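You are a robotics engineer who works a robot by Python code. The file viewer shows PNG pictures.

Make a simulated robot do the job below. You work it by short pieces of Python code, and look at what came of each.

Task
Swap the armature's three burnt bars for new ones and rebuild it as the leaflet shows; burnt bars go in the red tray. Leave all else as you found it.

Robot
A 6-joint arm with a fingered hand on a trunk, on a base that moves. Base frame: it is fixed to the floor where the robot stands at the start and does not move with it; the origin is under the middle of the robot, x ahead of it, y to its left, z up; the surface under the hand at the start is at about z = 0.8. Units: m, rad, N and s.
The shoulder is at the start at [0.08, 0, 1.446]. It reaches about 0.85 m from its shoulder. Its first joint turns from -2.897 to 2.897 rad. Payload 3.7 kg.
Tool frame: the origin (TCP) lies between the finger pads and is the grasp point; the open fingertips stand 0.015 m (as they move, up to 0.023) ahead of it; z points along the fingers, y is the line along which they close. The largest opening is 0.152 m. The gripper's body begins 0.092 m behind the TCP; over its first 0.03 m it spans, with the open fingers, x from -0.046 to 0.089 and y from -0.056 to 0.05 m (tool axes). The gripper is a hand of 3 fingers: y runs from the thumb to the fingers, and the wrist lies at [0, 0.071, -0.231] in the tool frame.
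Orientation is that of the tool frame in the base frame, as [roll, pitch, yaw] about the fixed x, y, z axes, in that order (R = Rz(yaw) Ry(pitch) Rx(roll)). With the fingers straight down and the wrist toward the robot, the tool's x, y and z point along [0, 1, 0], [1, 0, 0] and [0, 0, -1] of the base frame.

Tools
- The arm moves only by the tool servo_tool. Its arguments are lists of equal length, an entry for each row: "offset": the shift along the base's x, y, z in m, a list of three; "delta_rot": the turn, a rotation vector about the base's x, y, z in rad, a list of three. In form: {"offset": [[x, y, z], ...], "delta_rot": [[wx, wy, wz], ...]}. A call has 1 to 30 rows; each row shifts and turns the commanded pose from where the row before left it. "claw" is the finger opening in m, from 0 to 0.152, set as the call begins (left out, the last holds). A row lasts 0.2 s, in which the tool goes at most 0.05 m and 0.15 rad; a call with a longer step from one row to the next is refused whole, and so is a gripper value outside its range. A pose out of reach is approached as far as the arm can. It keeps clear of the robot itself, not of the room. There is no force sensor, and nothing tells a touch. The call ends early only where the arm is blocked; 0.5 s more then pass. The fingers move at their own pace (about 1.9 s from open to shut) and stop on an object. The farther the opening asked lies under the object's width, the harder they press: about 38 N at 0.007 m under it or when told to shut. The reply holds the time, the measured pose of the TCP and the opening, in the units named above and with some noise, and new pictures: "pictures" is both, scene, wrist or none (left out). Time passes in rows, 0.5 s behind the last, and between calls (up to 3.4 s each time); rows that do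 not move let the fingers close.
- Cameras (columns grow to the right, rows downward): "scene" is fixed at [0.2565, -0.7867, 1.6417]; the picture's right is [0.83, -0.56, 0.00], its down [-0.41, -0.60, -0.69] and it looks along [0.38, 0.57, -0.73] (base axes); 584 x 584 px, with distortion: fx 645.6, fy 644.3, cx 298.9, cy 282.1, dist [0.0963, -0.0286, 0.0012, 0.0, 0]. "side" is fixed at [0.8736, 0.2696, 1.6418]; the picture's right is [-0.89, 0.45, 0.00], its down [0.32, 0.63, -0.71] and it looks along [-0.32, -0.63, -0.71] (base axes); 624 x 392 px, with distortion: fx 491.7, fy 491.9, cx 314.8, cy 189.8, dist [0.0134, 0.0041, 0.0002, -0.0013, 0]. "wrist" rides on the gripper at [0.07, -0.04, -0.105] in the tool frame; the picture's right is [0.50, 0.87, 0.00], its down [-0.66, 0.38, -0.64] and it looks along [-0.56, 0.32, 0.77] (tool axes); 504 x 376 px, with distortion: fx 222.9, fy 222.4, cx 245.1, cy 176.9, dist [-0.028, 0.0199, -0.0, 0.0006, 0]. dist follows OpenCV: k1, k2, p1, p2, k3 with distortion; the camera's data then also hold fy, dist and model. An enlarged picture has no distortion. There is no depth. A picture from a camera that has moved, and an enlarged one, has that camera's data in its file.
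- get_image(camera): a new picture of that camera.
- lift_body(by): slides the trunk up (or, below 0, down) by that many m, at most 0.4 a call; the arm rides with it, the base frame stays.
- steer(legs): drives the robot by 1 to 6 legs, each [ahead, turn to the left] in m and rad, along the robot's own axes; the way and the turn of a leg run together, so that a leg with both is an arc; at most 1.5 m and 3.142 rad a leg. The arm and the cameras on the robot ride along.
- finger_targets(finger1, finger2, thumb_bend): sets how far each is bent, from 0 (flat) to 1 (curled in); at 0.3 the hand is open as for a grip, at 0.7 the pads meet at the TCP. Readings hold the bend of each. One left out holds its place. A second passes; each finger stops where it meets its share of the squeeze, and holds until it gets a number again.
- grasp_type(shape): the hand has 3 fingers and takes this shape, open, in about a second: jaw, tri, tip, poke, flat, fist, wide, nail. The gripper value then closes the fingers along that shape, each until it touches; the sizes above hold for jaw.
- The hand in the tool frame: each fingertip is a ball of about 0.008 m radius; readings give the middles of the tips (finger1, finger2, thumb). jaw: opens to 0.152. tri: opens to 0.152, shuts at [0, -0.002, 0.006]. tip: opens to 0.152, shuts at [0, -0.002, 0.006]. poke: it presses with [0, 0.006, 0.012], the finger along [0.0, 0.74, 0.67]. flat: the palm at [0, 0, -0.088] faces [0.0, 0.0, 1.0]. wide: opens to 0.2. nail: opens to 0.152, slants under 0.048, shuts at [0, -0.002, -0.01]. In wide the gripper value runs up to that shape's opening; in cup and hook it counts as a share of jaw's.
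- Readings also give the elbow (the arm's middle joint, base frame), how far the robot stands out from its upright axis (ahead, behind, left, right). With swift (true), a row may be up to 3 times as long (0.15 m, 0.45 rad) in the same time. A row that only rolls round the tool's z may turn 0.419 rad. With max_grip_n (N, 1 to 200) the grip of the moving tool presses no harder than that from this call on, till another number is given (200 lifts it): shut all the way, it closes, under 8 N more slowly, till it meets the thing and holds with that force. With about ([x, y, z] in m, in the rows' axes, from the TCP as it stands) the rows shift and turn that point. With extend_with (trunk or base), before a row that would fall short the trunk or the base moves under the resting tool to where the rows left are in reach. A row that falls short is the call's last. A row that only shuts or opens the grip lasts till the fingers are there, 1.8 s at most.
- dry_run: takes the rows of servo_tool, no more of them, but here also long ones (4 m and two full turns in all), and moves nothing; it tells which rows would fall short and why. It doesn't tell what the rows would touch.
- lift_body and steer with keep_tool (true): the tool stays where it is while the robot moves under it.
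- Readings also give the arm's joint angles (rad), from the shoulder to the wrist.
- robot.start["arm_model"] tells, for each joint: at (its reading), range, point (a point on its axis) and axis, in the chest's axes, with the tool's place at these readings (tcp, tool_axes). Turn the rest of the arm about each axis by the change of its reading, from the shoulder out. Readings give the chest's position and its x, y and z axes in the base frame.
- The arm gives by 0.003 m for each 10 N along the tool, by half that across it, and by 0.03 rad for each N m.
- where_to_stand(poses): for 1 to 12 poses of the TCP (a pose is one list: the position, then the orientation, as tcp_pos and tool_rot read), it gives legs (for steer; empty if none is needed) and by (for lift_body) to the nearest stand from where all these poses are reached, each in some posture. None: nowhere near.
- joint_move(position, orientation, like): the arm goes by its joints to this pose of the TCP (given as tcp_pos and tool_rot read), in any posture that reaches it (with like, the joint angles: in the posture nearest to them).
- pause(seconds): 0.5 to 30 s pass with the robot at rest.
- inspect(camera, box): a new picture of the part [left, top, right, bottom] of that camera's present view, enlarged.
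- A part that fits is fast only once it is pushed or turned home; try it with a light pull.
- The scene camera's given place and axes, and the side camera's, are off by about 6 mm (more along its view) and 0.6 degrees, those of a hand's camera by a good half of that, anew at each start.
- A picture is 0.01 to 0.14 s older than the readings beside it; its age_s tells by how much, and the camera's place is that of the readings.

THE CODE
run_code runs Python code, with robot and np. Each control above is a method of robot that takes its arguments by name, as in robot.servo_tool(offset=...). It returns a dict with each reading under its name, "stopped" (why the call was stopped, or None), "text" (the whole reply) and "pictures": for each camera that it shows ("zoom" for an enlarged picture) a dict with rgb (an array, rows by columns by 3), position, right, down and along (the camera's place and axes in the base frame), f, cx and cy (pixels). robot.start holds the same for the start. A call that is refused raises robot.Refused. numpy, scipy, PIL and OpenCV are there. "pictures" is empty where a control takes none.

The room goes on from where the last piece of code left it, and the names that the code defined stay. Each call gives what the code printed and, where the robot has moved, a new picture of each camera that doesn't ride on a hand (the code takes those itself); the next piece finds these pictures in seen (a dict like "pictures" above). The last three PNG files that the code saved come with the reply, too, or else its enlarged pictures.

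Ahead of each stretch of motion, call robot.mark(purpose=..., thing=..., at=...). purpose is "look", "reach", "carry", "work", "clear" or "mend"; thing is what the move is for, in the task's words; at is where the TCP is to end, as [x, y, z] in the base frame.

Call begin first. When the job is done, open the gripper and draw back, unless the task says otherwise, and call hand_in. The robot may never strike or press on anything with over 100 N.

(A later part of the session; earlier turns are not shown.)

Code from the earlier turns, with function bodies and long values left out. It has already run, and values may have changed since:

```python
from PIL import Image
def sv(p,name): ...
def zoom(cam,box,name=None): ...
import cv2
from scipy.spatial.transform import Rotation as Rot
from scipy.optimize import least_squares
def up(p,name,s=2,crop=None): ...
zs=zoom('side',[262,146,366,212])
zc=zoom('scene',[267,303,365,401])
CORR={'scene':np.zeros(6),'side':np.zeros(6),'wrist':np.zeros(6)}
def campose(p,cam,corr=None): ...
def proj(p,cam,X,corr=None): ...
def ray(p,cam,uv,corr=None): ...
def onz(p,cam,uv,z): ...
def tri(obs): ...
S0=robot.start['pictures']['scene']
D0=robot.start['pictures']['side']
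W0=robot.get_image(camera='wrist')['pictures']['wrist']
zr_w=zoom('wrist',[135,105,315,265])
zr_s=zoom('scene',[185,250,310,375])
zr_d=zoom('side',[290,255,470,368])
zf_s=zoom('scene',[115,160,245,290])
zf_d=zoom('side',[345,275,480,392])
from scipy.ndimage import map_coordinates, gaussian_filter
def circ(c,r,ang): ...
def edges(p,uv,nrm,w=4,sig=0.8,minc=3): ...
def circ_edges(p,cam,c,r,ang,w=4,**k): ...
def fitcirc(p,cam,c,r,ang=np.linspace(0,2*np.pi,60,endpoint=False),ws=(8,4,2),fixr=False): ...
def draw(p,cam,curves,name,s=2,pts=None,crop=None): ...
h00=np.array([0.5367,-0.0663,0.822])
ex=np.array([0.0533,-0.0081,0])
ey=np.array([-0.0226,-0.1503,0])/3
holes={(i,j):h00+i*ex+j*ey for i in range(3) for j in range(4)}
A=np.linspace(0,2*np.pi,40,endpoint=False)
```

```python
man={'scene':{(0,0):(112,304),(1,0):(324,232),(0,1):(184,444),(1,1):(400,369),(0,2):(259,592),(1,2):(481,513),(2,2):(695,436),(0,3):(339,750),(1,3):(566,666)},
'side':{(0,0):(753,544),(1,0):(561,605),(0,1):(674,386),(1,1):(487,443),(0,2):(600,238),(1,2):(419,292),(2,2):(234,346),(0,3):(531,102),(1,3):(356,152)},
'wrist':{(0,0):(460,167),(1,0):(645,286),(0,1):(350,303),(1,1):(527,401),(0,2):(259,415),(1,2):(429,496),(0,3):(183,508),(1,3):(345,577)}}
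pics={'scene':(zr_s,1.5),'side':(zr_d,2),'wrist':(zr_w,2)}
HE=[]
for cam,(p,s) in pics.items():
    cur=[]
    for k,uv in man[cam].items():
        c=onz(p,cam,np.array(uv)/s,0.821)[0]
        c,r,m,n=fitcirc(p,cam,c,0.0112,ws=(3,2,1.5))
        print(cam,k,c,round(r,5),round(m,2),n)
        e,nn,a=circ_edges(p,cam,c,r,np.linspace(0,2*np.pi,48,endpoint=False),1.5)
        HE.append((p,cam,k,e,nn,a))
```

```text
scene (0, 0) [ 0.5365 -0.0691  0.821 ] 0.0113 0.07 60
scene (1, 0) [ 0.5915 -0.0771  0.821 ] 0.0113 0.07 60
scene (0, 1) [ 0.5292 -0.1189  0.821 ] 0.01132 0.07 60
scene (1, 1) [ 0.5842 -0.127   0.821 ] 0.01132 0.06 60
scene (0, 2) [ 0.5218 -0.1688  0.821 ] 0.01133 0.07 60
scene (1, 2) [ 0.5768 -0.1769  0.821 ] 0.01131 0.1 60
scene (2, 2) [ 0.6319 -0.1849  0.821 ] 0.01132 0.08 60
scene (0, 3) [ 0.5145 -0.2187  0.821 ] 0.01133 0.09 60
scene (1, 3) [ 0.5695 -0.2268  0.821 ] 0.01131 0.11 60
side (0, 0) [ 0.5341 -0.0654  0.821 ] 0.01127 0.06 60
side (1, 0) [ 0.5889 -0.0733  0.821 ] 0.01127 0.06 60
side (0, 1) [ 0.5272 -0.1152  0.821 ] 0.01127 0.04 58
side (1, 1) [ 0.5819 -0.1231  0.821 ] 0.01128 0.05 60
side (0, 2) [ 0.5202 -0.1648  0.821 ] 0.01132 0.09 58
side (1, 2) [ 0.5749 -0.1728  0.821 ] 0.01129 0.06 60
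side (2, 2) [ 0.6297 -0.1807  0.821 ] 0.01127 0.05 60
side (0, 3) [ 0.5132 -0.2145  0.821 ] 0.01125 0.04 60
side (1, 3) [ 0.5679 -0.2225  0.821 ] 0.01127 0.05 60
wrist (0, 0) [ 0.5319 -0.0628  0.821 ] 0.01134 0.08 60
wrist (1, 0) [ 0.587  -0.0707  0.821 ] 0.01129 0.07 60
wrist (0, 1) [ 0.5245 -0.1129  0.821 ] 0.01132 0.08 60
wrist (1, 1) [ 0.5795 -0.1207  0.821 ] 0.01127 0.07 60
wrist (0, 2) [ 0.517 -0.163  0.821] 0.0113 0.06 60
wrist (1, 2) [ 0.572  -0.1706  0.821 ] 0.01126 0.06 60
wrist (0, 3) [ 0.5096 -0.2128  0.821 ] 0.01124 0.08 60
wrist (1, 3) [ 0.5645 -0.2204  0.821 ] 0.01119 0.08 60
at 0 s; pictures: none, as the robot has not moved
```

```python
from scipy.optimize import brentq
ax0=np.array([0.5633,-0.3656])
# name: radius guess, front-edge row in scene(2x), side(2x)
L={'cap_b':(0.0096,303,200),'brg_t':(0.016,376,249),'brg_b':(0.016,432,289),'slv_b':(0.011,471,327),'nut_t':(0.0172,527,357),'nut_b':(0.0172,586,404),
'wsh_t':(0.023,634,432),'wsh_b':(0.023,653,447),'rng_t':(0.029,702,476),'rng_b':(0.029,762,520),'yel_t':(0.0415,862,579),'yel_b':(0.0415,906,611)}
CE=[]
Afull=np.linspace(0,2*np.pi,360,endpoint=False)
for cam,p,col,capuv in (('scene',zc,1,(583/2,156/2)),('side',zs,2,(597/2,108/2))):
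    axc=onz(p,cam,capuv,1.0314)[0][:2]
    C,_=campose(p,cam); a0=np.arctan2(C[1]-axc[1],C[0]-axc[0]); cur=[]
    for k,v in L.items():
        z=brentq(lambda z: proj(p,cam,circ([*axc,z],v[0],Afull))[:,1].max()-v[col]/2,0.85,1.1)
        span={'t':1.85,'b':1.25}[k[-1]]
        if k=='nut_t': span=1.3
        if k=='slv_b': span=1.0
        ang=a0+np.linspace(-span,span,50)
        c,r,m,n=fitcirc(p,cam,[*axc,z],v[0],ang,ws=(3,2,1.5),fixr=k[-1]=='b')
        print(cam,k,c,round(r,5),round(m,2),n); cur.append(circ(c,r,ang))
        CE.append((p,cam,k)+circ_edges(p,cam,c,r,ang,1.5))
    draw(p,cam,cur,cam+'.png',2)
```

```text
scene cap_b [ 0.5649 -0.3661  1.019 ] 0.0096 0.12 44
scene brg_t [ 0.5648 -0.3664  1.0149] 0.01592 0.37 50
scene brg_b [ 0.5646 -0.3667  1.0055] 0.016 0.26 45
scene slv_b [ 0.5649 -0.3664  0.9926] 0.011 0.11 50
scene nut_t [ 0.5651 -0.3664  0.9909] 0.01696 0.3 45
scene nut_b [ 0.5649 -0.3664  0.9806] 0.0172 0.1 50
scene wsh_t [ 0.5651 -0.3663  0.9798] 0.02326 0.08 50
scene wsh_b [ 0.5648 -0.3666  0.9764] 0.023 0.2 49
scene rng_t [ 0.5653 -0.366   0.9757] 0.02935 0.37 49
scene rng_b [ 0.5649 -0.3665  0.9649] 0.029 0.31 50
scene yel_t [ 0.5652 -0.3661  0.9641] 0.042 0.18 50
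scene yel_b [ 0.5648 -0.3663  0.956 ] 0.0415 0.37 41
side cap_b [ 0.5621 -0.3648  1.0202] 0.0096 0.15 47
side brg_t [ 0.5622 -0.3648  1.0153] 0.01568 0.13 50
side brg_b [ 0.5623 -0.3644  1.0066] 0.016 0.08 47
side slv_b [ 0.5621 -0.3649  0.9935] 0.011 0.05 50
side nut_t [ 0.5622 -0.3645  0.9926] 0.01735 0.07 44
side nut_b [ 0.5622 -0.3647  0.982 ] 0.0172 0.1 50
side wsh_t [ 0.5623 -0.3646  0.9812] 0.023 0.11 50
side wsh_b [ 0.5623 -0.3646  0.9777] 0.023 0.07 50
side rng_t [ 0.5621 -0.365   0.9769] 0.02914 0.21 48
side rng_b [ 0.5623 -0.3646  0.9668] 0.029 0.09 50
side yel_t [ 0.562  -0.3653  0.9656] 0.04161 0.12 50
side yel_b [ 0.5622 -0.3648  0.9581] 0.0415 0.23 49
at 0 s; pictures: scene.png, side.png
```

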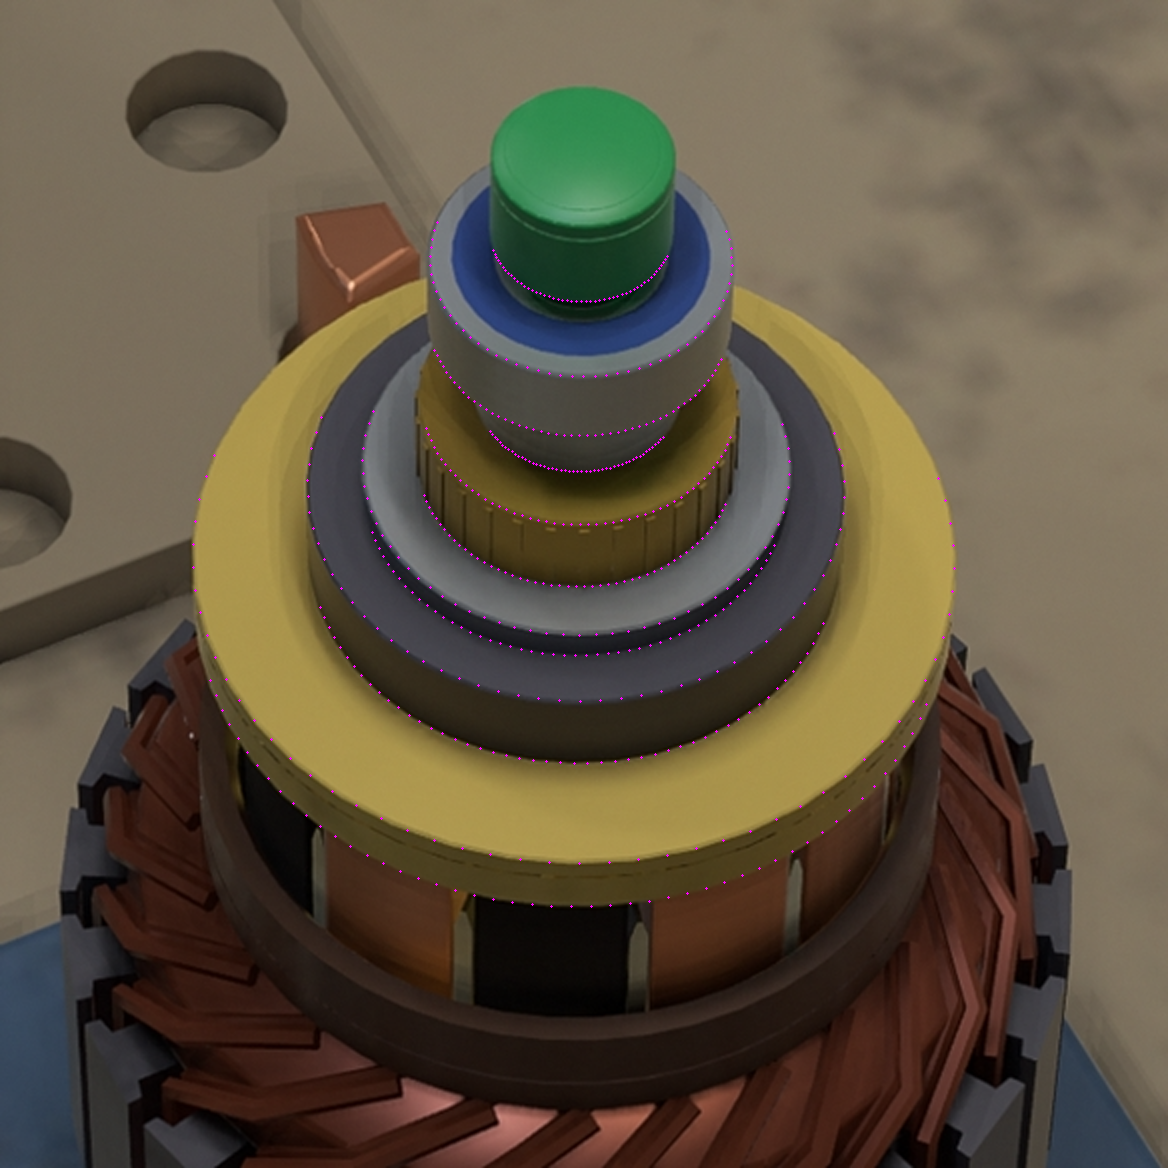

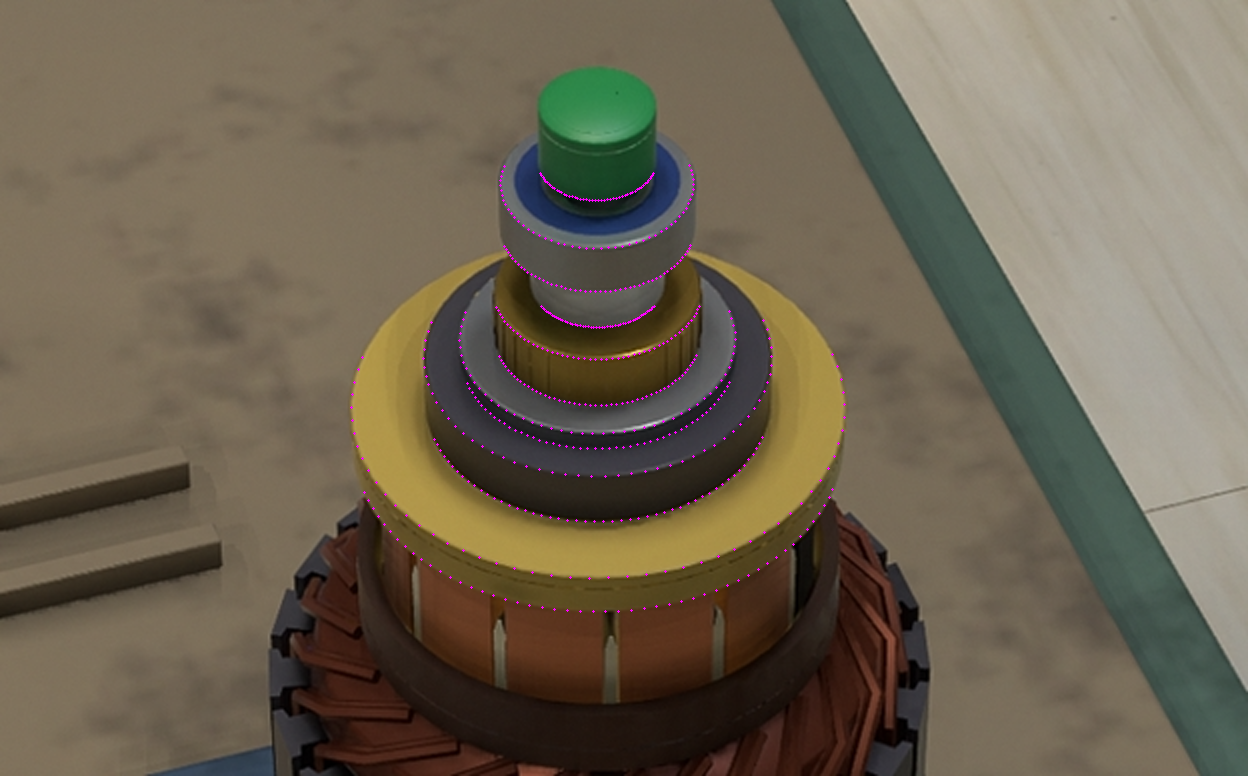

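```python
names=list(L)
def unpack(x):
    corr={'scene':x[0:6],'side':x[6:12],'wrist':x[12:18]}
    g=x[18:25]; ax=x[25:27]; zr=x[27:27+2*len(names)].reshape(-1,2); return corr,g,ax,zr
def holec(g,k):
    th=g[3]; e1=np.array([np.cos(th),np.sin(th),0]); e2=np.array([np.sin(th),-np.cos(th),0])
    return g[:3]+k[0]*g[4]*e1+k[1]*g[5]*e2
def res0(x):
    corr,g,ax,zr=unpack(x); out=[]
    for p,cam,k,e,n,a in HE: out.append(((proj(p,cam,circ(holec(g,k),g[6],a),corr)-e)*n).sum(1)/0.6)
    for p,cam,k,e,n,a in CE:
        z,r=zr[names.index(k)]; out.append(((proj(p,cam,circ([*ax,z],r,a),corr)-e)*n).sum(1)/1.2)
    return np.concatenate(out)
def prior(x):
    corr=unpack(x)[0]
    return np.concatenate([corr['scene']/[.0035,.0035,.006,.006,.006,.006],corr['side']/[.0035,.0035,.006,.006,.006,.006],corr['wrist']/[.002,.002,.003,.0035,.0035,.0035]])
x0=np.r_[np.zeros(18),0.534,-0.066,0.821,-0.144,0.0555,0.0503,0.0113,0.5633,-0.3656,np.array([[z,L[k][0]] for k,z in zip(names,[1.02,1.015,1.006,.993,.992,.981,.980,.977,.976,.966,.965,.957])]).ravel()]
s=least_squares(lambda x:np.r_[res0(x),prior(x)],x0,x_scale=1e-3)
s=least_squares(lambda x:np.r_[(lambda r:r/np.sqrt(np.sqrt(1+r*r)))(res0(x)),prior(x)],s.x,x_scale=1e-3)
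XB=s.x; corr,g,ax,zr=unpack(s.x); print(corr,g,ax,sep='\n'); print(dict(zip(names,zr))); print(np.std(res0(s.x)))
cov=np.linalg.inv(s.jac.T@s.jac); print(np.sqrt(np.diag(cov))[18:29])
CORR.update({k:v.copy() for k,v in corr.items()})
def Rof(r): return Rot.from_euler('xyz',r['tool_rot']).as_matrix()
def tips(r): return np.array(r['tcp_pos'])+np.array(r['fingertips'])@Rof(r).T
def ball(p,cam,c,r):
    C,_=campose(p,cam); d=c-C; d/=np.linalg.norm(d); u=np.cross(d,[0,0,1.]); u/=np.linalg.norm(u); v=np.cross(d,u)
    return c+r*(np.outer(np.cos(A),u)+np.outer(np.sin(A),v))
T0=tips(robot.start)
draw(zf_s,'scene',[ball(zf_s,'scene',c,0.008) for c in T0],'a.png',2,pts=T0)
draw(zf_d,'side',[ball(zf_d,'side',c,0.008) for c in T0],'b.png',2,pts=T0)
draw(W0,'wrist',[ball(W0,'wrist',c,0.008) for c in T0],'c.png',2.5,pts=T0)
```

```text
{'scene': array([-0.0019, -0.0004,  0.0016,  0.002 , -0.0034,  0.001 ]), 'side': array([-0.002 ,  0.003 , -0.005 ,  0.0054,  0.004 ,  0.0015]), 'wrist': array([-0.0012,  0.0008,  0.0004, -0.0067,  0.0047,  0.0011])}
[ 0.5329 -0.0642  0.8229 -0.1451  0.0555  0.0505  0.0113]
[ 0.5605 -0.3641]
{'cap_b': array([1.0234, 0.0096]), 'brg_t': array([1.0186, 0.0158]), 'brg_b': array([1.0094, 0.0161]), 'slv_b': array([0.9968, 0.011 ]), 'nut_t': array([0.9951, 0.0169]), 'nut_b': array([0.9848, 0.0171]), 'wsh_t': array([0.9841, 0.0231]), 'wsh_b': array([0.9808, 0.0232]), 'rng_t': array([0.9805, 0.0292]), 'rng_b': array([0.9698, 0.0292]), 'yel_t': array([0.9691, 0.0417]), 'yel_b': array([0.9615, 0.0419])}
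0.24674410205315514
[0.0016 0.0018 0.0024 0.0022 0.0003 0.0002 0.0001 0.0018 0.0023 0.002  0.0001]
at 0 s; pictures: a.png, b.png, c.png
```

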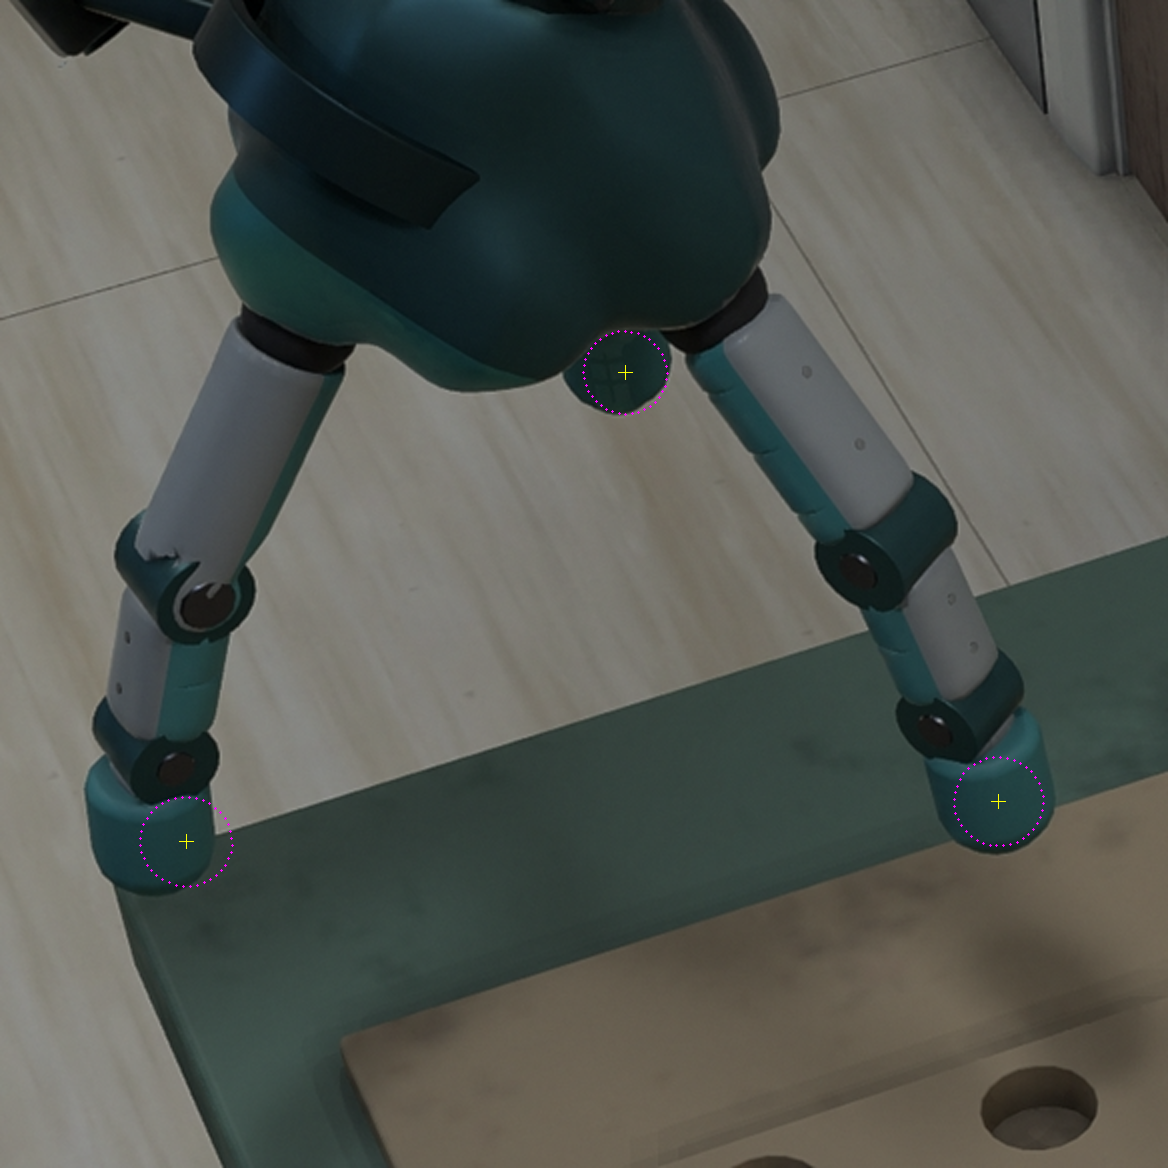

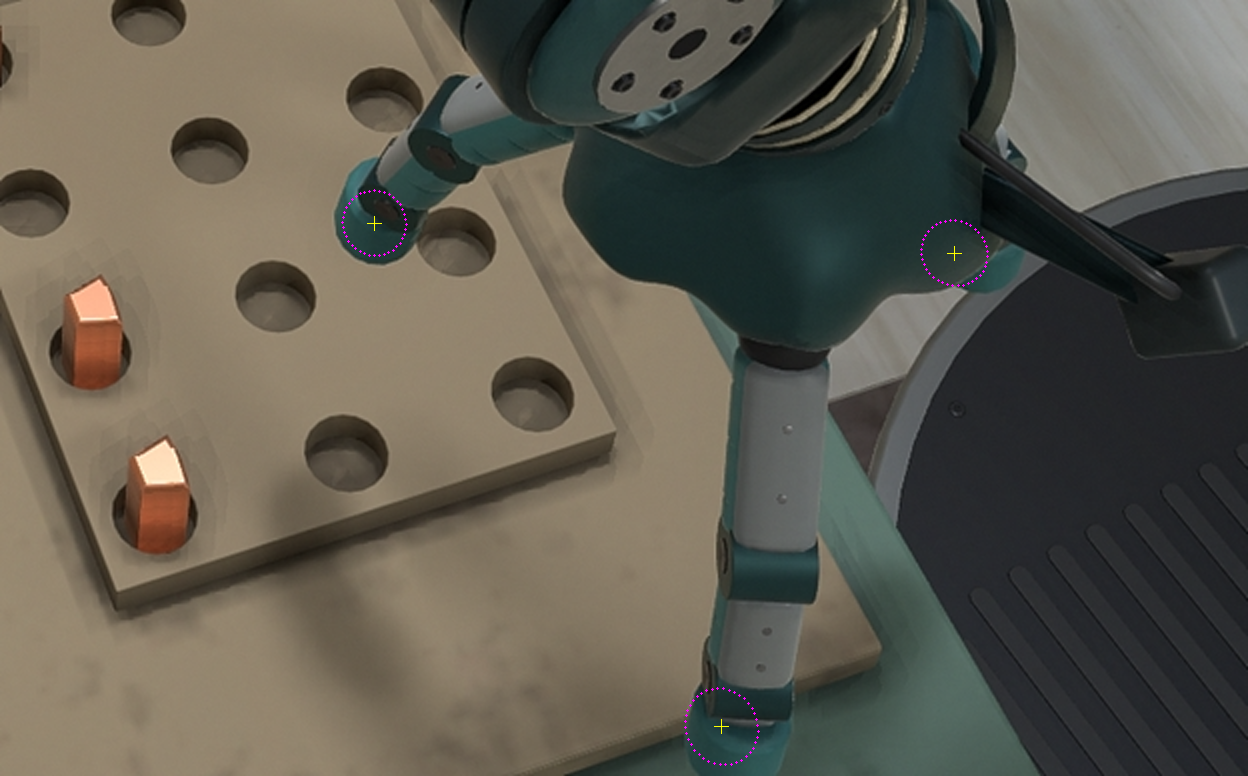

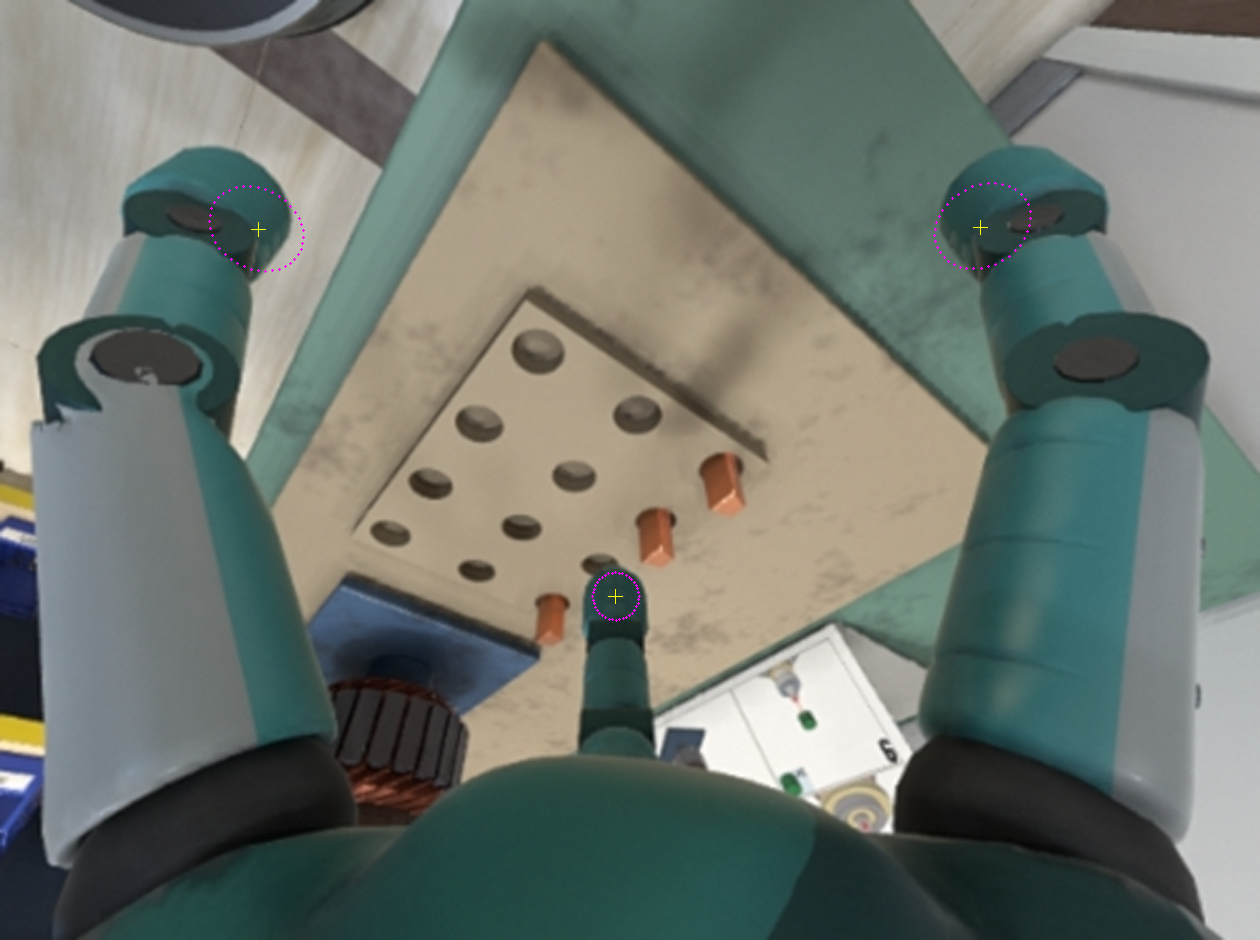

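```python
z1=zoom('side',[120,110,290,217]); up(z1,'a.png',2)
z2=zoom('scene',[365,445,445,525]); up(z2,'b.png',1.5)
up(S0,'c.png',2)
```

```text
at 0 s; pictures: a.png, b.png, c.png
```

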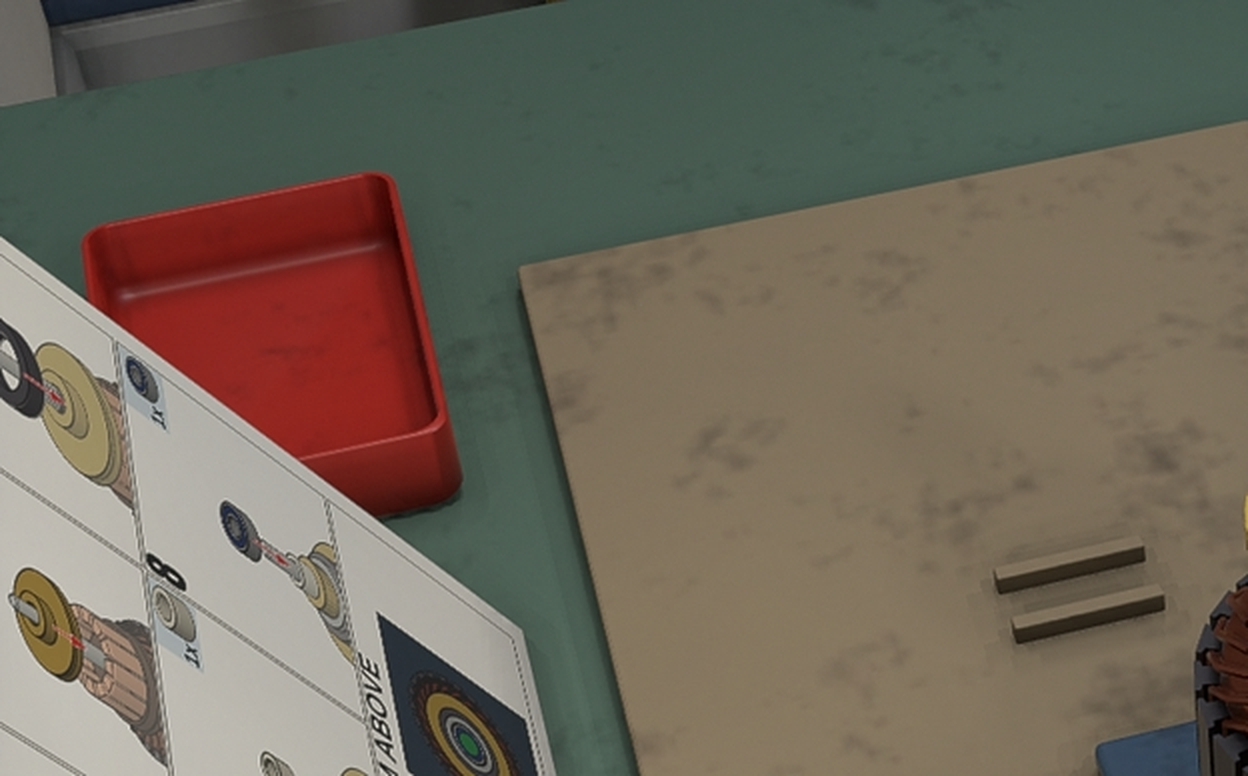

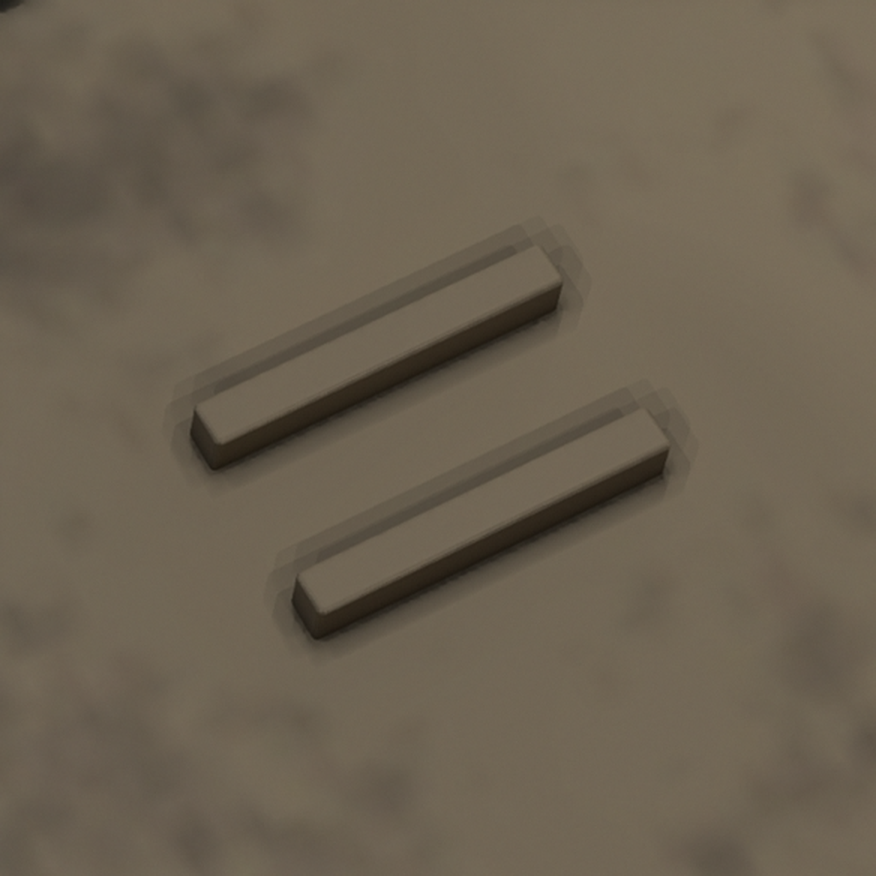

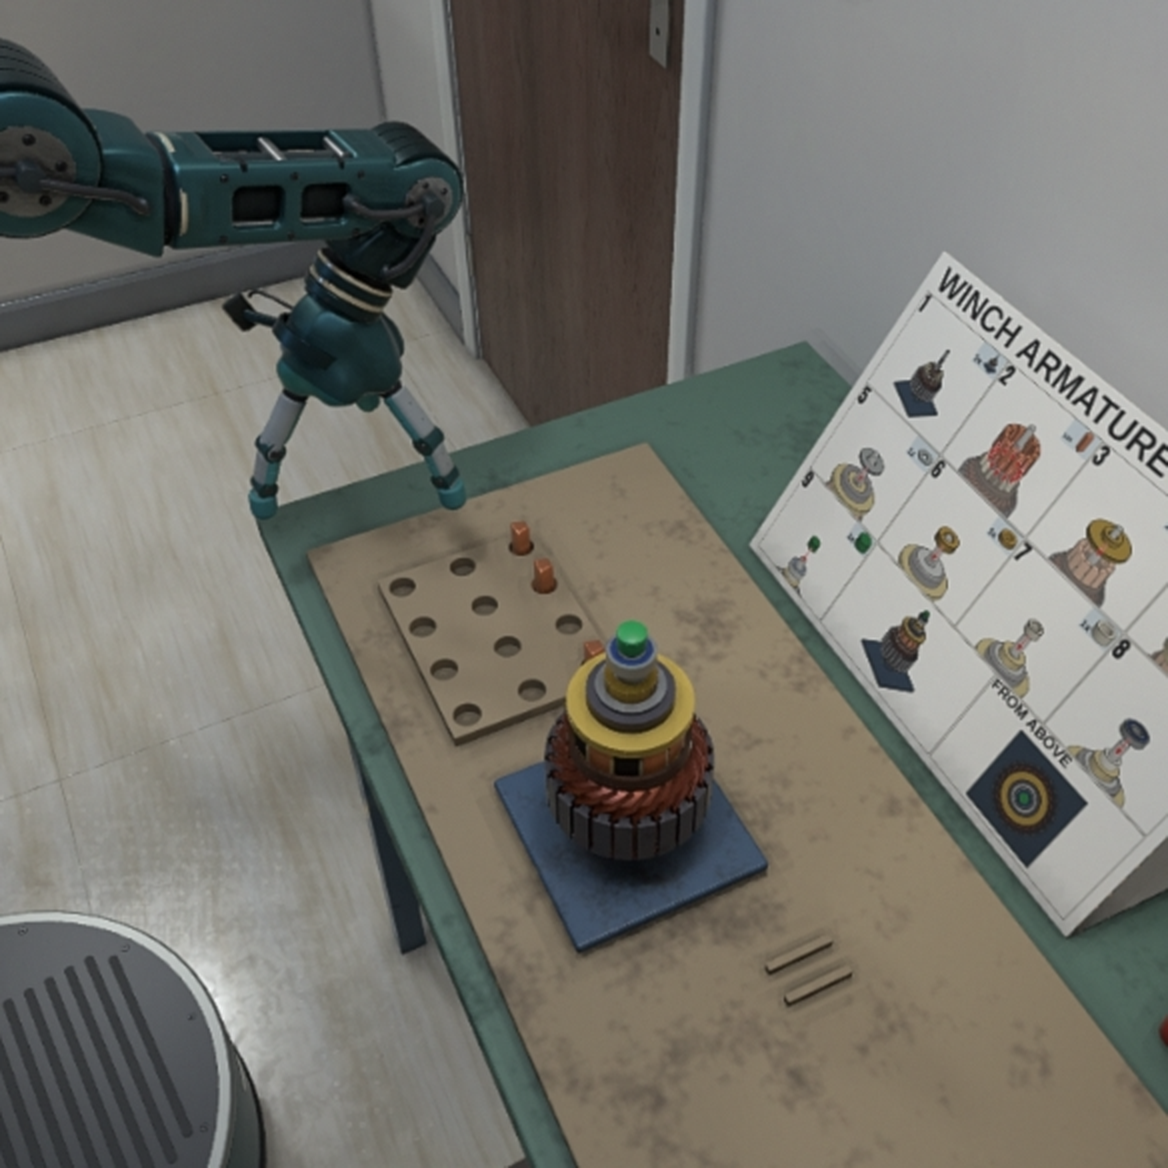

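```python
print('strip1 top corner', tri([(z2,'scene',(562/1.5,285/1.5)),(z1,'side',(1013/2,618/2))]))
print('strip1 bottom', onz(z2,'scene',[(557/1.5,311/1.5),(214/1.5,470/1.5),(663/1.5,474/1.5),(317/1.5,640/1.5)],0.81))
print('strip tops', onz(z2,'scene',np.array([(195,406),(219,445),(562,285),(537,246),(297,574),(322,614),(670,447),(645,407)])/1.5,0.816))
print('strip2 top corner', tri([(z2,'scene',(670/1.5,447/1.5)),(z1,'side',(994/2,568/2))]))
print('rack corner top/bot', onz(zr_s,'scene',[(296/1.5,836/1.5)],0.8229), [ (z,onz(zr_s,'scene',[(301/1.5,864/1.5)],z)) for z in (0.809,0.811,0.813)])
print('mat', onz(S0,'scene',[(325,222),(154,275),(288,583)],0.811), onz(z1,'side',[(260,134)],0.811), onz(D0,'side',[(311,122)],0.811))
print('table', onz(S0,'scene',[(129,259),(403,171),(268,583)],0.803), onz(D0,'side',[(300,90),(103,126)],0.803))
print('tray rim', onz(z1,'side',[(42,115),(195,85),(223,212)],0.84), 'bot',onz(z1,'side',[(231,247)],0.803))
print('leaflet', tri([(S0,'scene',(472.5,125.5)),(D0,'side',(93,297))]), onz(S0,'scene',[(375,274),(534,468)],0.803))
print('base', onz(S0,'scene',[(130,560),(20,456)],0.3))
AM=robot.start['arm_model']; q0=np.array(AM['at']); PT=np.array(AM['point']); AX=np.array(AM['axis']); RNG=np.array(AM['range'])
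AXn=AX/np.maximum(np.linalg.norm(AX,axis=1,keepdims=True),1e-9)
def fk(q,full=False):
    R=np.eye(3); t=np.zeros(3); P=[]
    for i in range(7):
        P.append(R@PT[i]+t)
        if i==2: continue
        Ri=Rot.from_rotvec(AXn[i]*(q[i]-q0[i])).as_matrix()
        t=R@(PT[i]-Ri@PT[i])+t; R=R@Ri
    p=R@np.array(AM['tcp'])+t; Rt=R@np.array(AM['tool_axes']).T
    return (p,Rt,np.array(P)) if full else (p,Rt)
def Rdown(yaw): return Rot.from_euler('xyz',[np.pi,0,yaw]).as_matrix()
idx=[0,1,3,4,5,6]
def ik(p,R,qs,base):
    # base: x,y,heading,chest z
    Rb=Rot.from_euler('z',base[2]).as_matrix(); pl=Rb.T@(np.array(p)-[base[0],base[1],base[3]]); Rl=Rb.T@R
    def f(x):
        q=np.zeros(7); q[idx]=x; a,b=fk(q); return np.r_[a-pl,0.3*Rot.from_matrix(b@Rl.T).as_rotvec()]
    s=least_squares(f,np.array(qs)[idx],method='lm'); q=np.zeros(7); q[idx]=s.x
    return q,np.linalg.norm(s.fun)
print(fk(q0)); 
for c in (0.35,0.45,0.5):
  for h in (1.446,1.35):
    print(c,h); q=q0.copy()
    for d in range(0,181,30):
        q,e=ik([c+0.08,0,0.99],Rdown(np.pi/2+np.radians(d)),q,[0,0,0,h]); print('  ',d,q.round(2),round(e,4))
```

```text
strip1 top corner (array([ 0.6242, -0.5171,  0.8182]), [np.float64(0.00020814212346464527), np.float64(0.000208142123464966)])
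strip1 bottom [[ 0.6252 -0.5169  0.81  ]
 [ 0.576  -0.5094  0.81  ]
 [ 0.6217 -0.5408  0.81  ]
 [ 0.5725 -0.5335  0.81  ]]
strip tops [[ 0.577  -0.5035  0.816 ]
 [ 0.5763 -0.5092  0.816 ]
 [ 0.6254 -0.5165  0.816 ]
 [ 0.6263 -0.5107  0.816 ]
 [ 0.5736 -0.5275  0.816 ]
 [ 0.5728 -0.5331  0.816 ]
 [ 0.6221 -0.5404  0.816 ]
 [ 0.6231 -0.5347  0.816 ]]
strip2 top corner (array([ 0.621 , -0.5411,  0.8185]), [np.float64(5.565959283152329e-05), np.float64(5.5659592831573786e-05)])
rack corner top/bot [[ 0.4914 -0.2292  0.8229]] [(0.809, array([[ 0.4926, -0.2271,  0.809 ]])), (0.811, array([[ 0.492 , -0.2284,  0.811 ]])), (0.813, array([[ 0.4914, -0.2297,  0.813 ]]))]
mat [[ 0.8258 -0.0207  0.811 ]
 [ 0.4888  0.0328  0.811 ]
 [ 0.4017 -0.5382  0.811 ]] [[ 0.7139 -0.7716  0.811 ]] [[ 0.3816 -0.7268  0.811 ]]
table [[ 0.4708  0.1041  0.803 ]
 [ 1.064   0.0277  0.803 ]
 [ 0.3829 -0.5221  0.803 ]] [[ 0.3343 -0.897   0.803 ]
 [ 0.9036 -0.9797  0.803 ]]
tray rim [[ 0.8518 -0.8254  0.84  ]
 [ 0.7455 -0.8104  0.84  ]
 [ 0.7656 -0.6667  0.84  ]] bot [[ 0.7655 -0.6725  0.803 ]]
leaflet (array([ 0.9756, -0.1987,  1.0665]), [np.float64(0.00039921761175926255), np.float64(0.00039921761175974307)]) [[ 0.8233 -0.1806  0.803 ]
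 [ 0.7693 -0.5975  0.803 ]]
base [[ 0.2543 -0.1715  0.3   ]
 [ 0.1438  0.1805  0.3   ]]
(array([ 0.538 , -0.01  , -0.5226]), array([[ 0.    ,  1.    ,  0.0001],
       [ 1.    ,  0.    ,  0.    ],
       [ 0.    ,  0.0001, -1.    ]]))
0.35 1.446
   0 [-0.    0.41  0.    1.58 -0.   -2.69 -0.  ] 0.0
   30 [-0.09  0.38  0.    1.62 -0.54 -2.59 -0.82] 0.0
   60 [-0.16  0.32  0.    1.72 -0.78 -2.36 -1.37] 0.0
   90 [-0.2   0.23  0.    1.86 -0.81 -2.08 -1.78] 0.0
   120 [-0.19  0.13  0.    1.99 -0.67 -1.8  -2.17] 0.0
   150 [-0.12  0.05  0.    2.1  -0.4  -1.56 -2.61] 0.0
   180 [-0.    0.02  0.    2.14 -0.   -1.46 -3.14] 0.0
0.35 1.35
   0 [-0.    0.53  0.    1.77 -0.   -3.   -0.  ] 0.0
   30 [-0.09  0.51  0.    1.81 -1.02 -2.82 -1.34] 0.0
   60 [-0.16  0.45  0.    1.91 -1.11 -2.55 -1.78] 0.0
   90 [-0.2   0.38  0.    2.05 -1.   -2.29 -2.11] 0.0
   120 [-0.19  0.3   0.    2.19 -0.77 -2.07 -2.43] 0.0
   150 [-0.12  0.23  0.    2.3  -0.42 -1.91 -2.77] 0.0
   180 [-0.    0.21  0.    2.34 -0.   -1.85 -3.14] 0.0
0.45 1.446
   0 [-0.    0.74  0.    0.97 -0.   -2.41 -0.  ] 0.0
   30 [-0.07  0.71  0.    1.04 -0.41 -2.35 -0.65] 0.0
   60 [-0.13  0.62  0.    1.2  -0.67 -2.17 -1.21] 0.0
   90 [-0.16  0.51  0.    1.4  -0.75 -1.93 -1.68] 0.0
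   120 [-0.15  0.4   0.    1.59 -0.64 -1.67 -2.12] 0.0
   150 [-0.09  0.32  0.    1.72 -0.38 -1.45 -2.6 ] 0.0
   180 [-0.    0.29  0.    1.77  0.   -1.36 -3.14] 0.0
0.45 1.35
   0 [-0.    0.8   0.    1.22 -0.   -2.72 -0.  ] 0.0
   30 [-0.07  0.78  0.    1.27 -0.6  -2.62 -0.89] 0.0
   60 [-0.13  0.71  0.    1.42 -0.85 -2.39 -1.49] 0.0
   90 [-0.16  0.61  0.    1.6  -0.85 -2.14 -1.92] 0.0
   120 [-0.15  0.52  0.    1.78 -0.69 -1.91 -2.32] 0.0
   150 [-0.09  0.46  0.    1.91 -0.39 -1.75 -2.72] 0.0
   180 [-0.    0.43  0.    1.95 -0.   -1.69 -3.14] 0.0
0.5 1.446
   0 [-0.    1.09  0.    0.24 -0.   -2.01 -0.  ] 0.0051
   30 [-0.06  1.03  0.    0.36 -0.32 -2.02 -0.51] 0.0
   60 [-0.11  0.83  0.    0.79 -0.61 -2.01 -1.09] 0.0
   90 [-0.14  0.68  0.    1.09 -0.72 -1.81 -1.6 ] 0.0
   120 [-0.13  0.55  0.    1.33 -0.64 -1.57 -2.07] 0.0
   150 [-0.08  0.46  0.    1.48 -0.38 -1.36 -2.57] 0.0
   180 [-0.    0.43  0.    1.54  0.   -1.27 -3.14] 0.0
0.5 1.35
   0 [-0.    1.01  0.    0.78 -0.   -2.49 -0.  ] 0.0
   30 [-0.06  0.97  0.    0.87 -0.45 -2.43 -0.72] 0.0
   60 [-0.11  0.87  0.    1.08 -0.74 -2.26 -1.33] 0.0
   90 [-0.14  0.75  0.    1.32 -0.79 -2.04 -1.82] 0.0
   120 [-0.13  0.65  0.    1.53 -0.66 -1.81 -2.25] 0.0
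   150 [-0.08  0.57  0.    1.68 -0.37 -1.64 -2.68] 0.0
   180 [-0.    0.55  0.    1.73 -0.   -1.58 -3.14] 0.0
at 0 s; pictures: none, as the robot has not moved
```

```python
zb_s=zoom('scene',[245,252,293,300]); up(zb_s,'a.png',1.6)
zb_d=zoom('side',[298,310,382,363]); up(zb_d,'b.png',2)
zb_w=zoom('wrist',[235,170,319,233]); up(zb_w,'c.png',2)
print(zb_s['f'],zb_d['f'],zb_w['f'])
```

```text
7836.3 3619.8 1324.1
at 0 s; pictures: a.png, b.png, c.png
```

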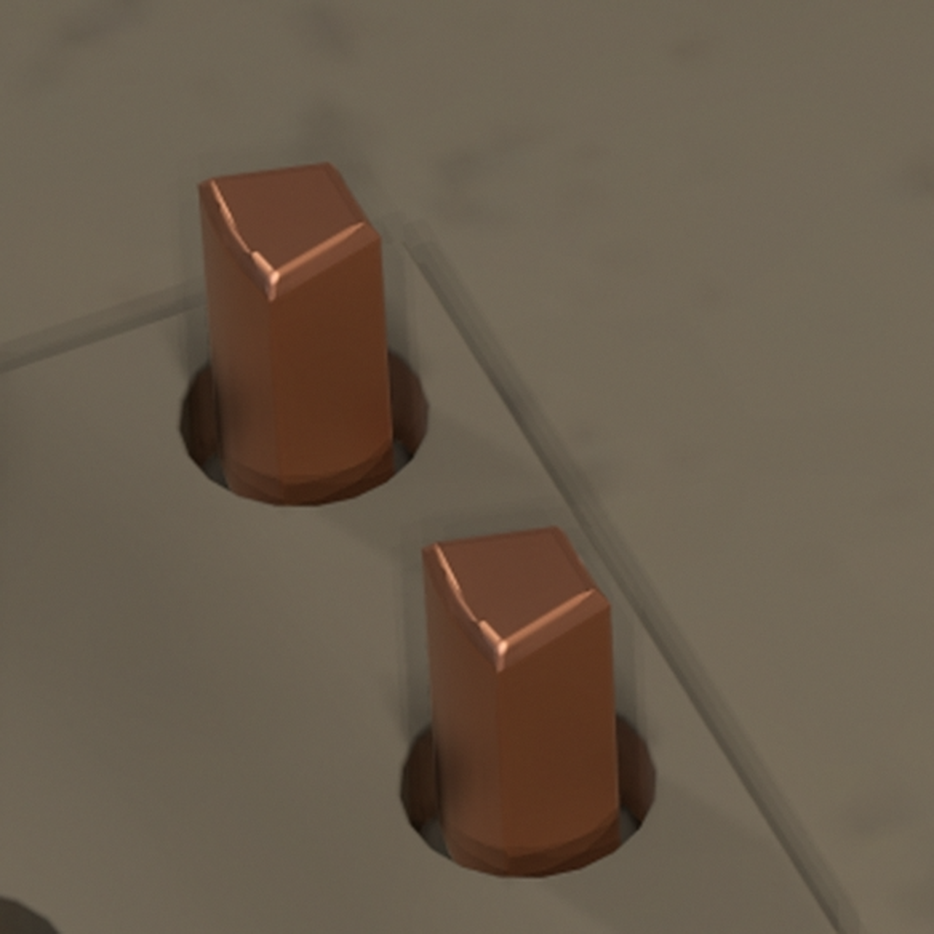

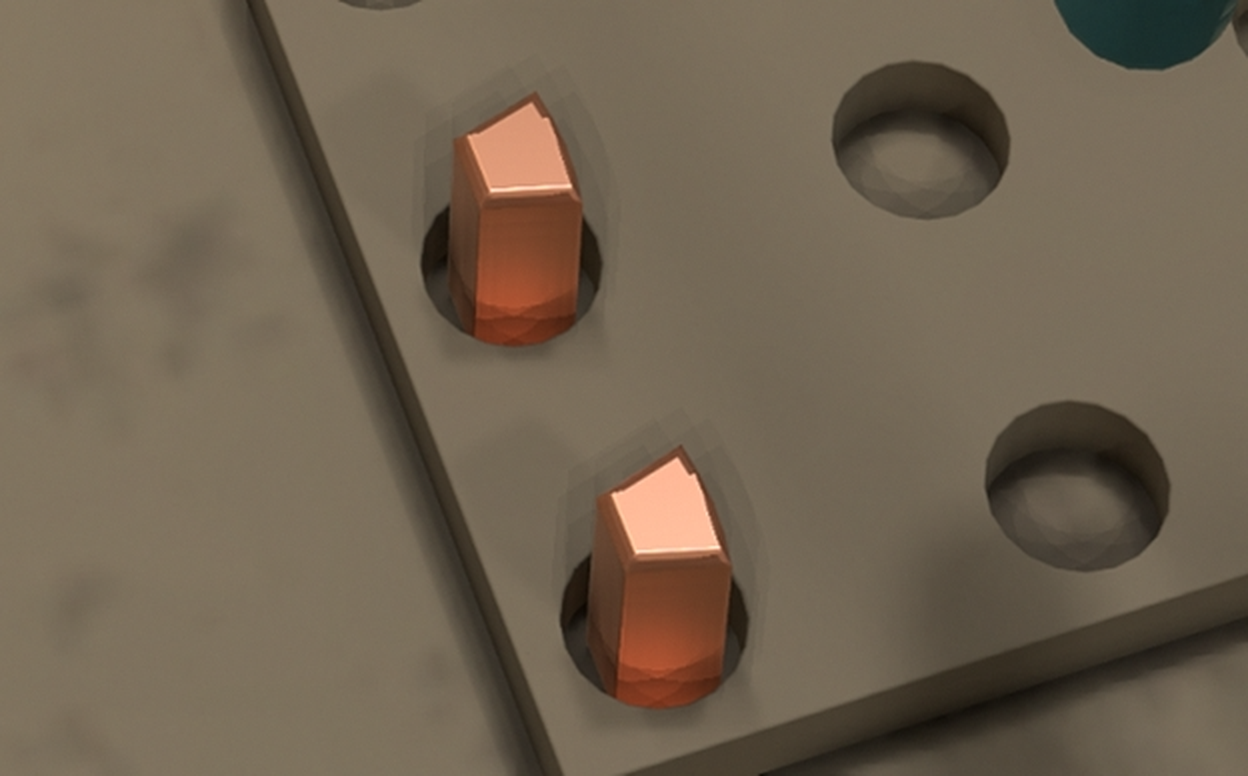

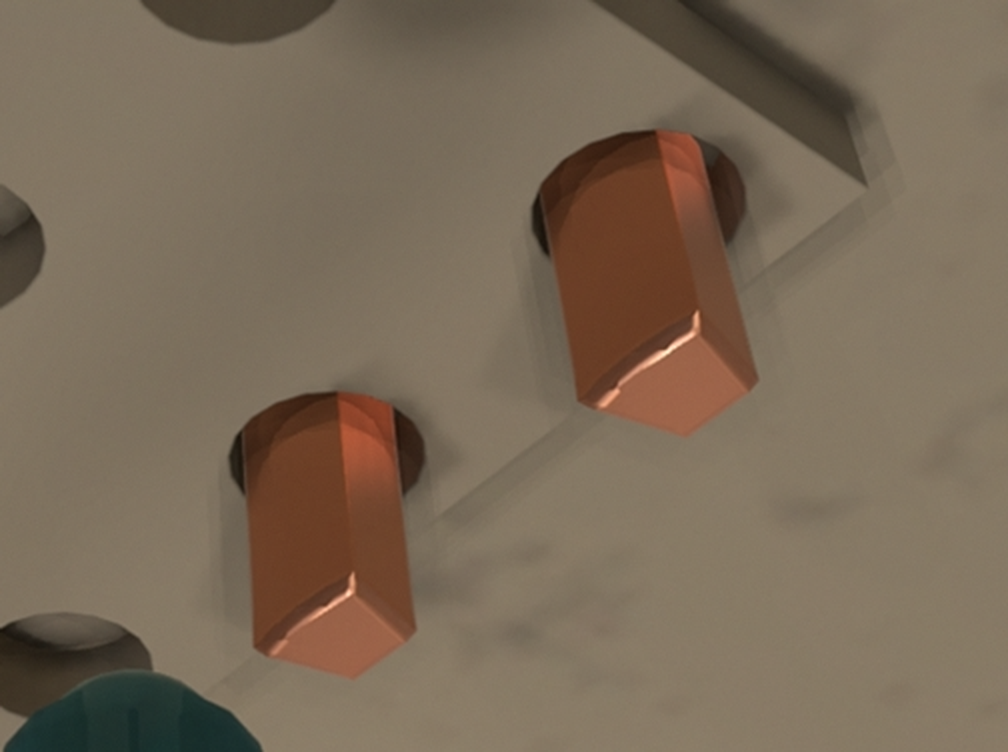

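```python
S=lambda u,v,s:((u+.5)/s-.5,(v+.5)/s-.5)
print('outer +y',tri([(zb_s,'scene',S(198,187,1.6)),(zb_d,'side',S(731,563,2)),(zb_w,'wrist',S(697,311,2))]))
print('outer -y',tri([(zb_s,'scene',S(272,299,1.6)),(zb_w,'wrist',S(577,400,2))]))
print('inner +y',tri([(zb_d,'side',S(626,570,2)),(zb_w,'wrist',S(759,380,2))]))
print('inner -y',tri([(zb_s,'scene',S(382,239,1.6)),(zb_d,'side',S(598,499,2))]))
print('top',tri([(zb_s,'scene',S(330,163,1.6)),(zb_d,'side',S(635,551,2))]))
print('top2',tri([(zb_d,'side',S(682,447,2)),(zb_s,'scene',S(272,280,1.6))]))
print(holec(g,(2,0)),holec(g,(2,1)),holec(g,(2,3)))
# finger 2 joints (screw caps on the sides of the joints)
R0=Rof(robot.start); P0=np.array(robot.start['tcp_pos'])
def planept(p,cam,uv,n,d):  # tool-frame plane n.x=d
    C,dd=ray(p,cam,uv); C=R0.T@(C-P0); dd=R0.T@dd[0]; return C+dd*(d-n@C)/(n@dd)
for nm,uv in (('thumb mid',(208,603)),('thumb dist',(176,767)),('thumb base',(295,345))):
    print(nm,[planept(zf_s,'scene',S(*uv,2),np.array([1.,0,0]),d) for d in (-0.0105,0)])
nf=np.array([0.5,0.866,0]); rf=np.array([-0.866,0.5,0])
for nm,uv in (('f2 mid',(858,570)),('f2 dist',(932,731))):
    X=planept(zf_s,'scene',S(*uv,2),nf,-0.0105); print(nm,X@rf,X[2])
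for nm,uv in (('f2 mid',(441,155)),('f2 dist',(388,209))):
    X=planept(zf_d,'side',S(*uv,2),nf,0.0105); print(nm,X@rf,X[2])
for nm,uv,n,d,rr in (('thumb mid',(146,356),[1,0,0],0.0105,[0,-1,0]),('thumb dist',(195,216),[1,0,0],0.0105,[0,-1,0]),('f1 mid',(1097,358),[0.5,-0.866,0],0.0105,[0.866,0.5,0]),('f1 dist',(1036,217),[0.5,-0.866,0],0.0105,[0.866,0.5,0])):
    X=planept(W0,'wrist',S(*uv,2.5),np.array(n,float),d); print('w',nm,X@rr,X[2])
print('stool',onz(D0,'side',[(572,246),(372,125),(385,118),(520,85)],0))
```

```text
outer +y (array([ 0.6385, -0.0716,  0.8478]), [np.float64(0.00024714869616124723), np.float64(0.00019242787395564075), np.float64(0.00031525771576829527)])
outer -y (array([ 0.6364, -0.0878,  0.8478]), [np.float64(4.1016891643197164e-05), np.float64(4.1016891643458294e-05)])
inner +y (array([ 0.65  , -0.076 ,  0.8483]), [np.float64(5.883384077637928e-05), np.float64(5.8833840776373135e-05)])
inner -y (array([ 0.6485, -0.0861,  0.8473]), [np.float64(0.00034300758933898873), np.float64(0.0003430075893387539)])
top (array([ 0.6485, -0.0773,  0.8497]), [np.float64(0.0003872889061317013), np.float64(0.0003872889061317063)])
top2 (array([ 0.6368, -0.0867,  0.8491]), [np.float64(0.0002859478603182879), np.float64(0.0002859478603183629)])
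[ 0.6428 -0.0803  0.8229] [ 0.6355 -0.1302  0.8229] [ 0.6209 -0.2301  0.8229]
thumb mid [array([-0.0105, -0.0725, -0.0529]), array([ 0.    , -0.0696, -0.0437])]
thumb dist [array([-0.0105, -0.0849, -0.0207]), array([ 0.    , -0.0821, -0.0111])]
thumb base [array([-0.0105, -0.0477, -0.0983]), array([-0.    , -0.0445, -0.0898])]
f2 mid 0.0682084894055934 -0.05157333095137573
f2 dist 0.07956886575540648 -0.018181075441023986
f2 mid 0.06690665587728359 -0.053098385759924205
f2 dist 0.07775130998407015 -0.020224101823761442
w thumb mid 0.0731503055319734 -0.048262766621684154
w thumb dist 0.08487244020447313 -0.01497844162139994
w f1 mid 0.07294207800082352 -0.049124065492233936
w f1 dist 0.08422438800114389 -0.015164017644124742
stool [[-0.7047 -0.4163  0.    ]
 [-0.3898 -1.5265  0.    ]
 [-0.4887 -1.5488  0.    ]
 [-1.4029 -1.4629  0.    ]]
at 0 s; pictures: none, as the robot has not moved
```

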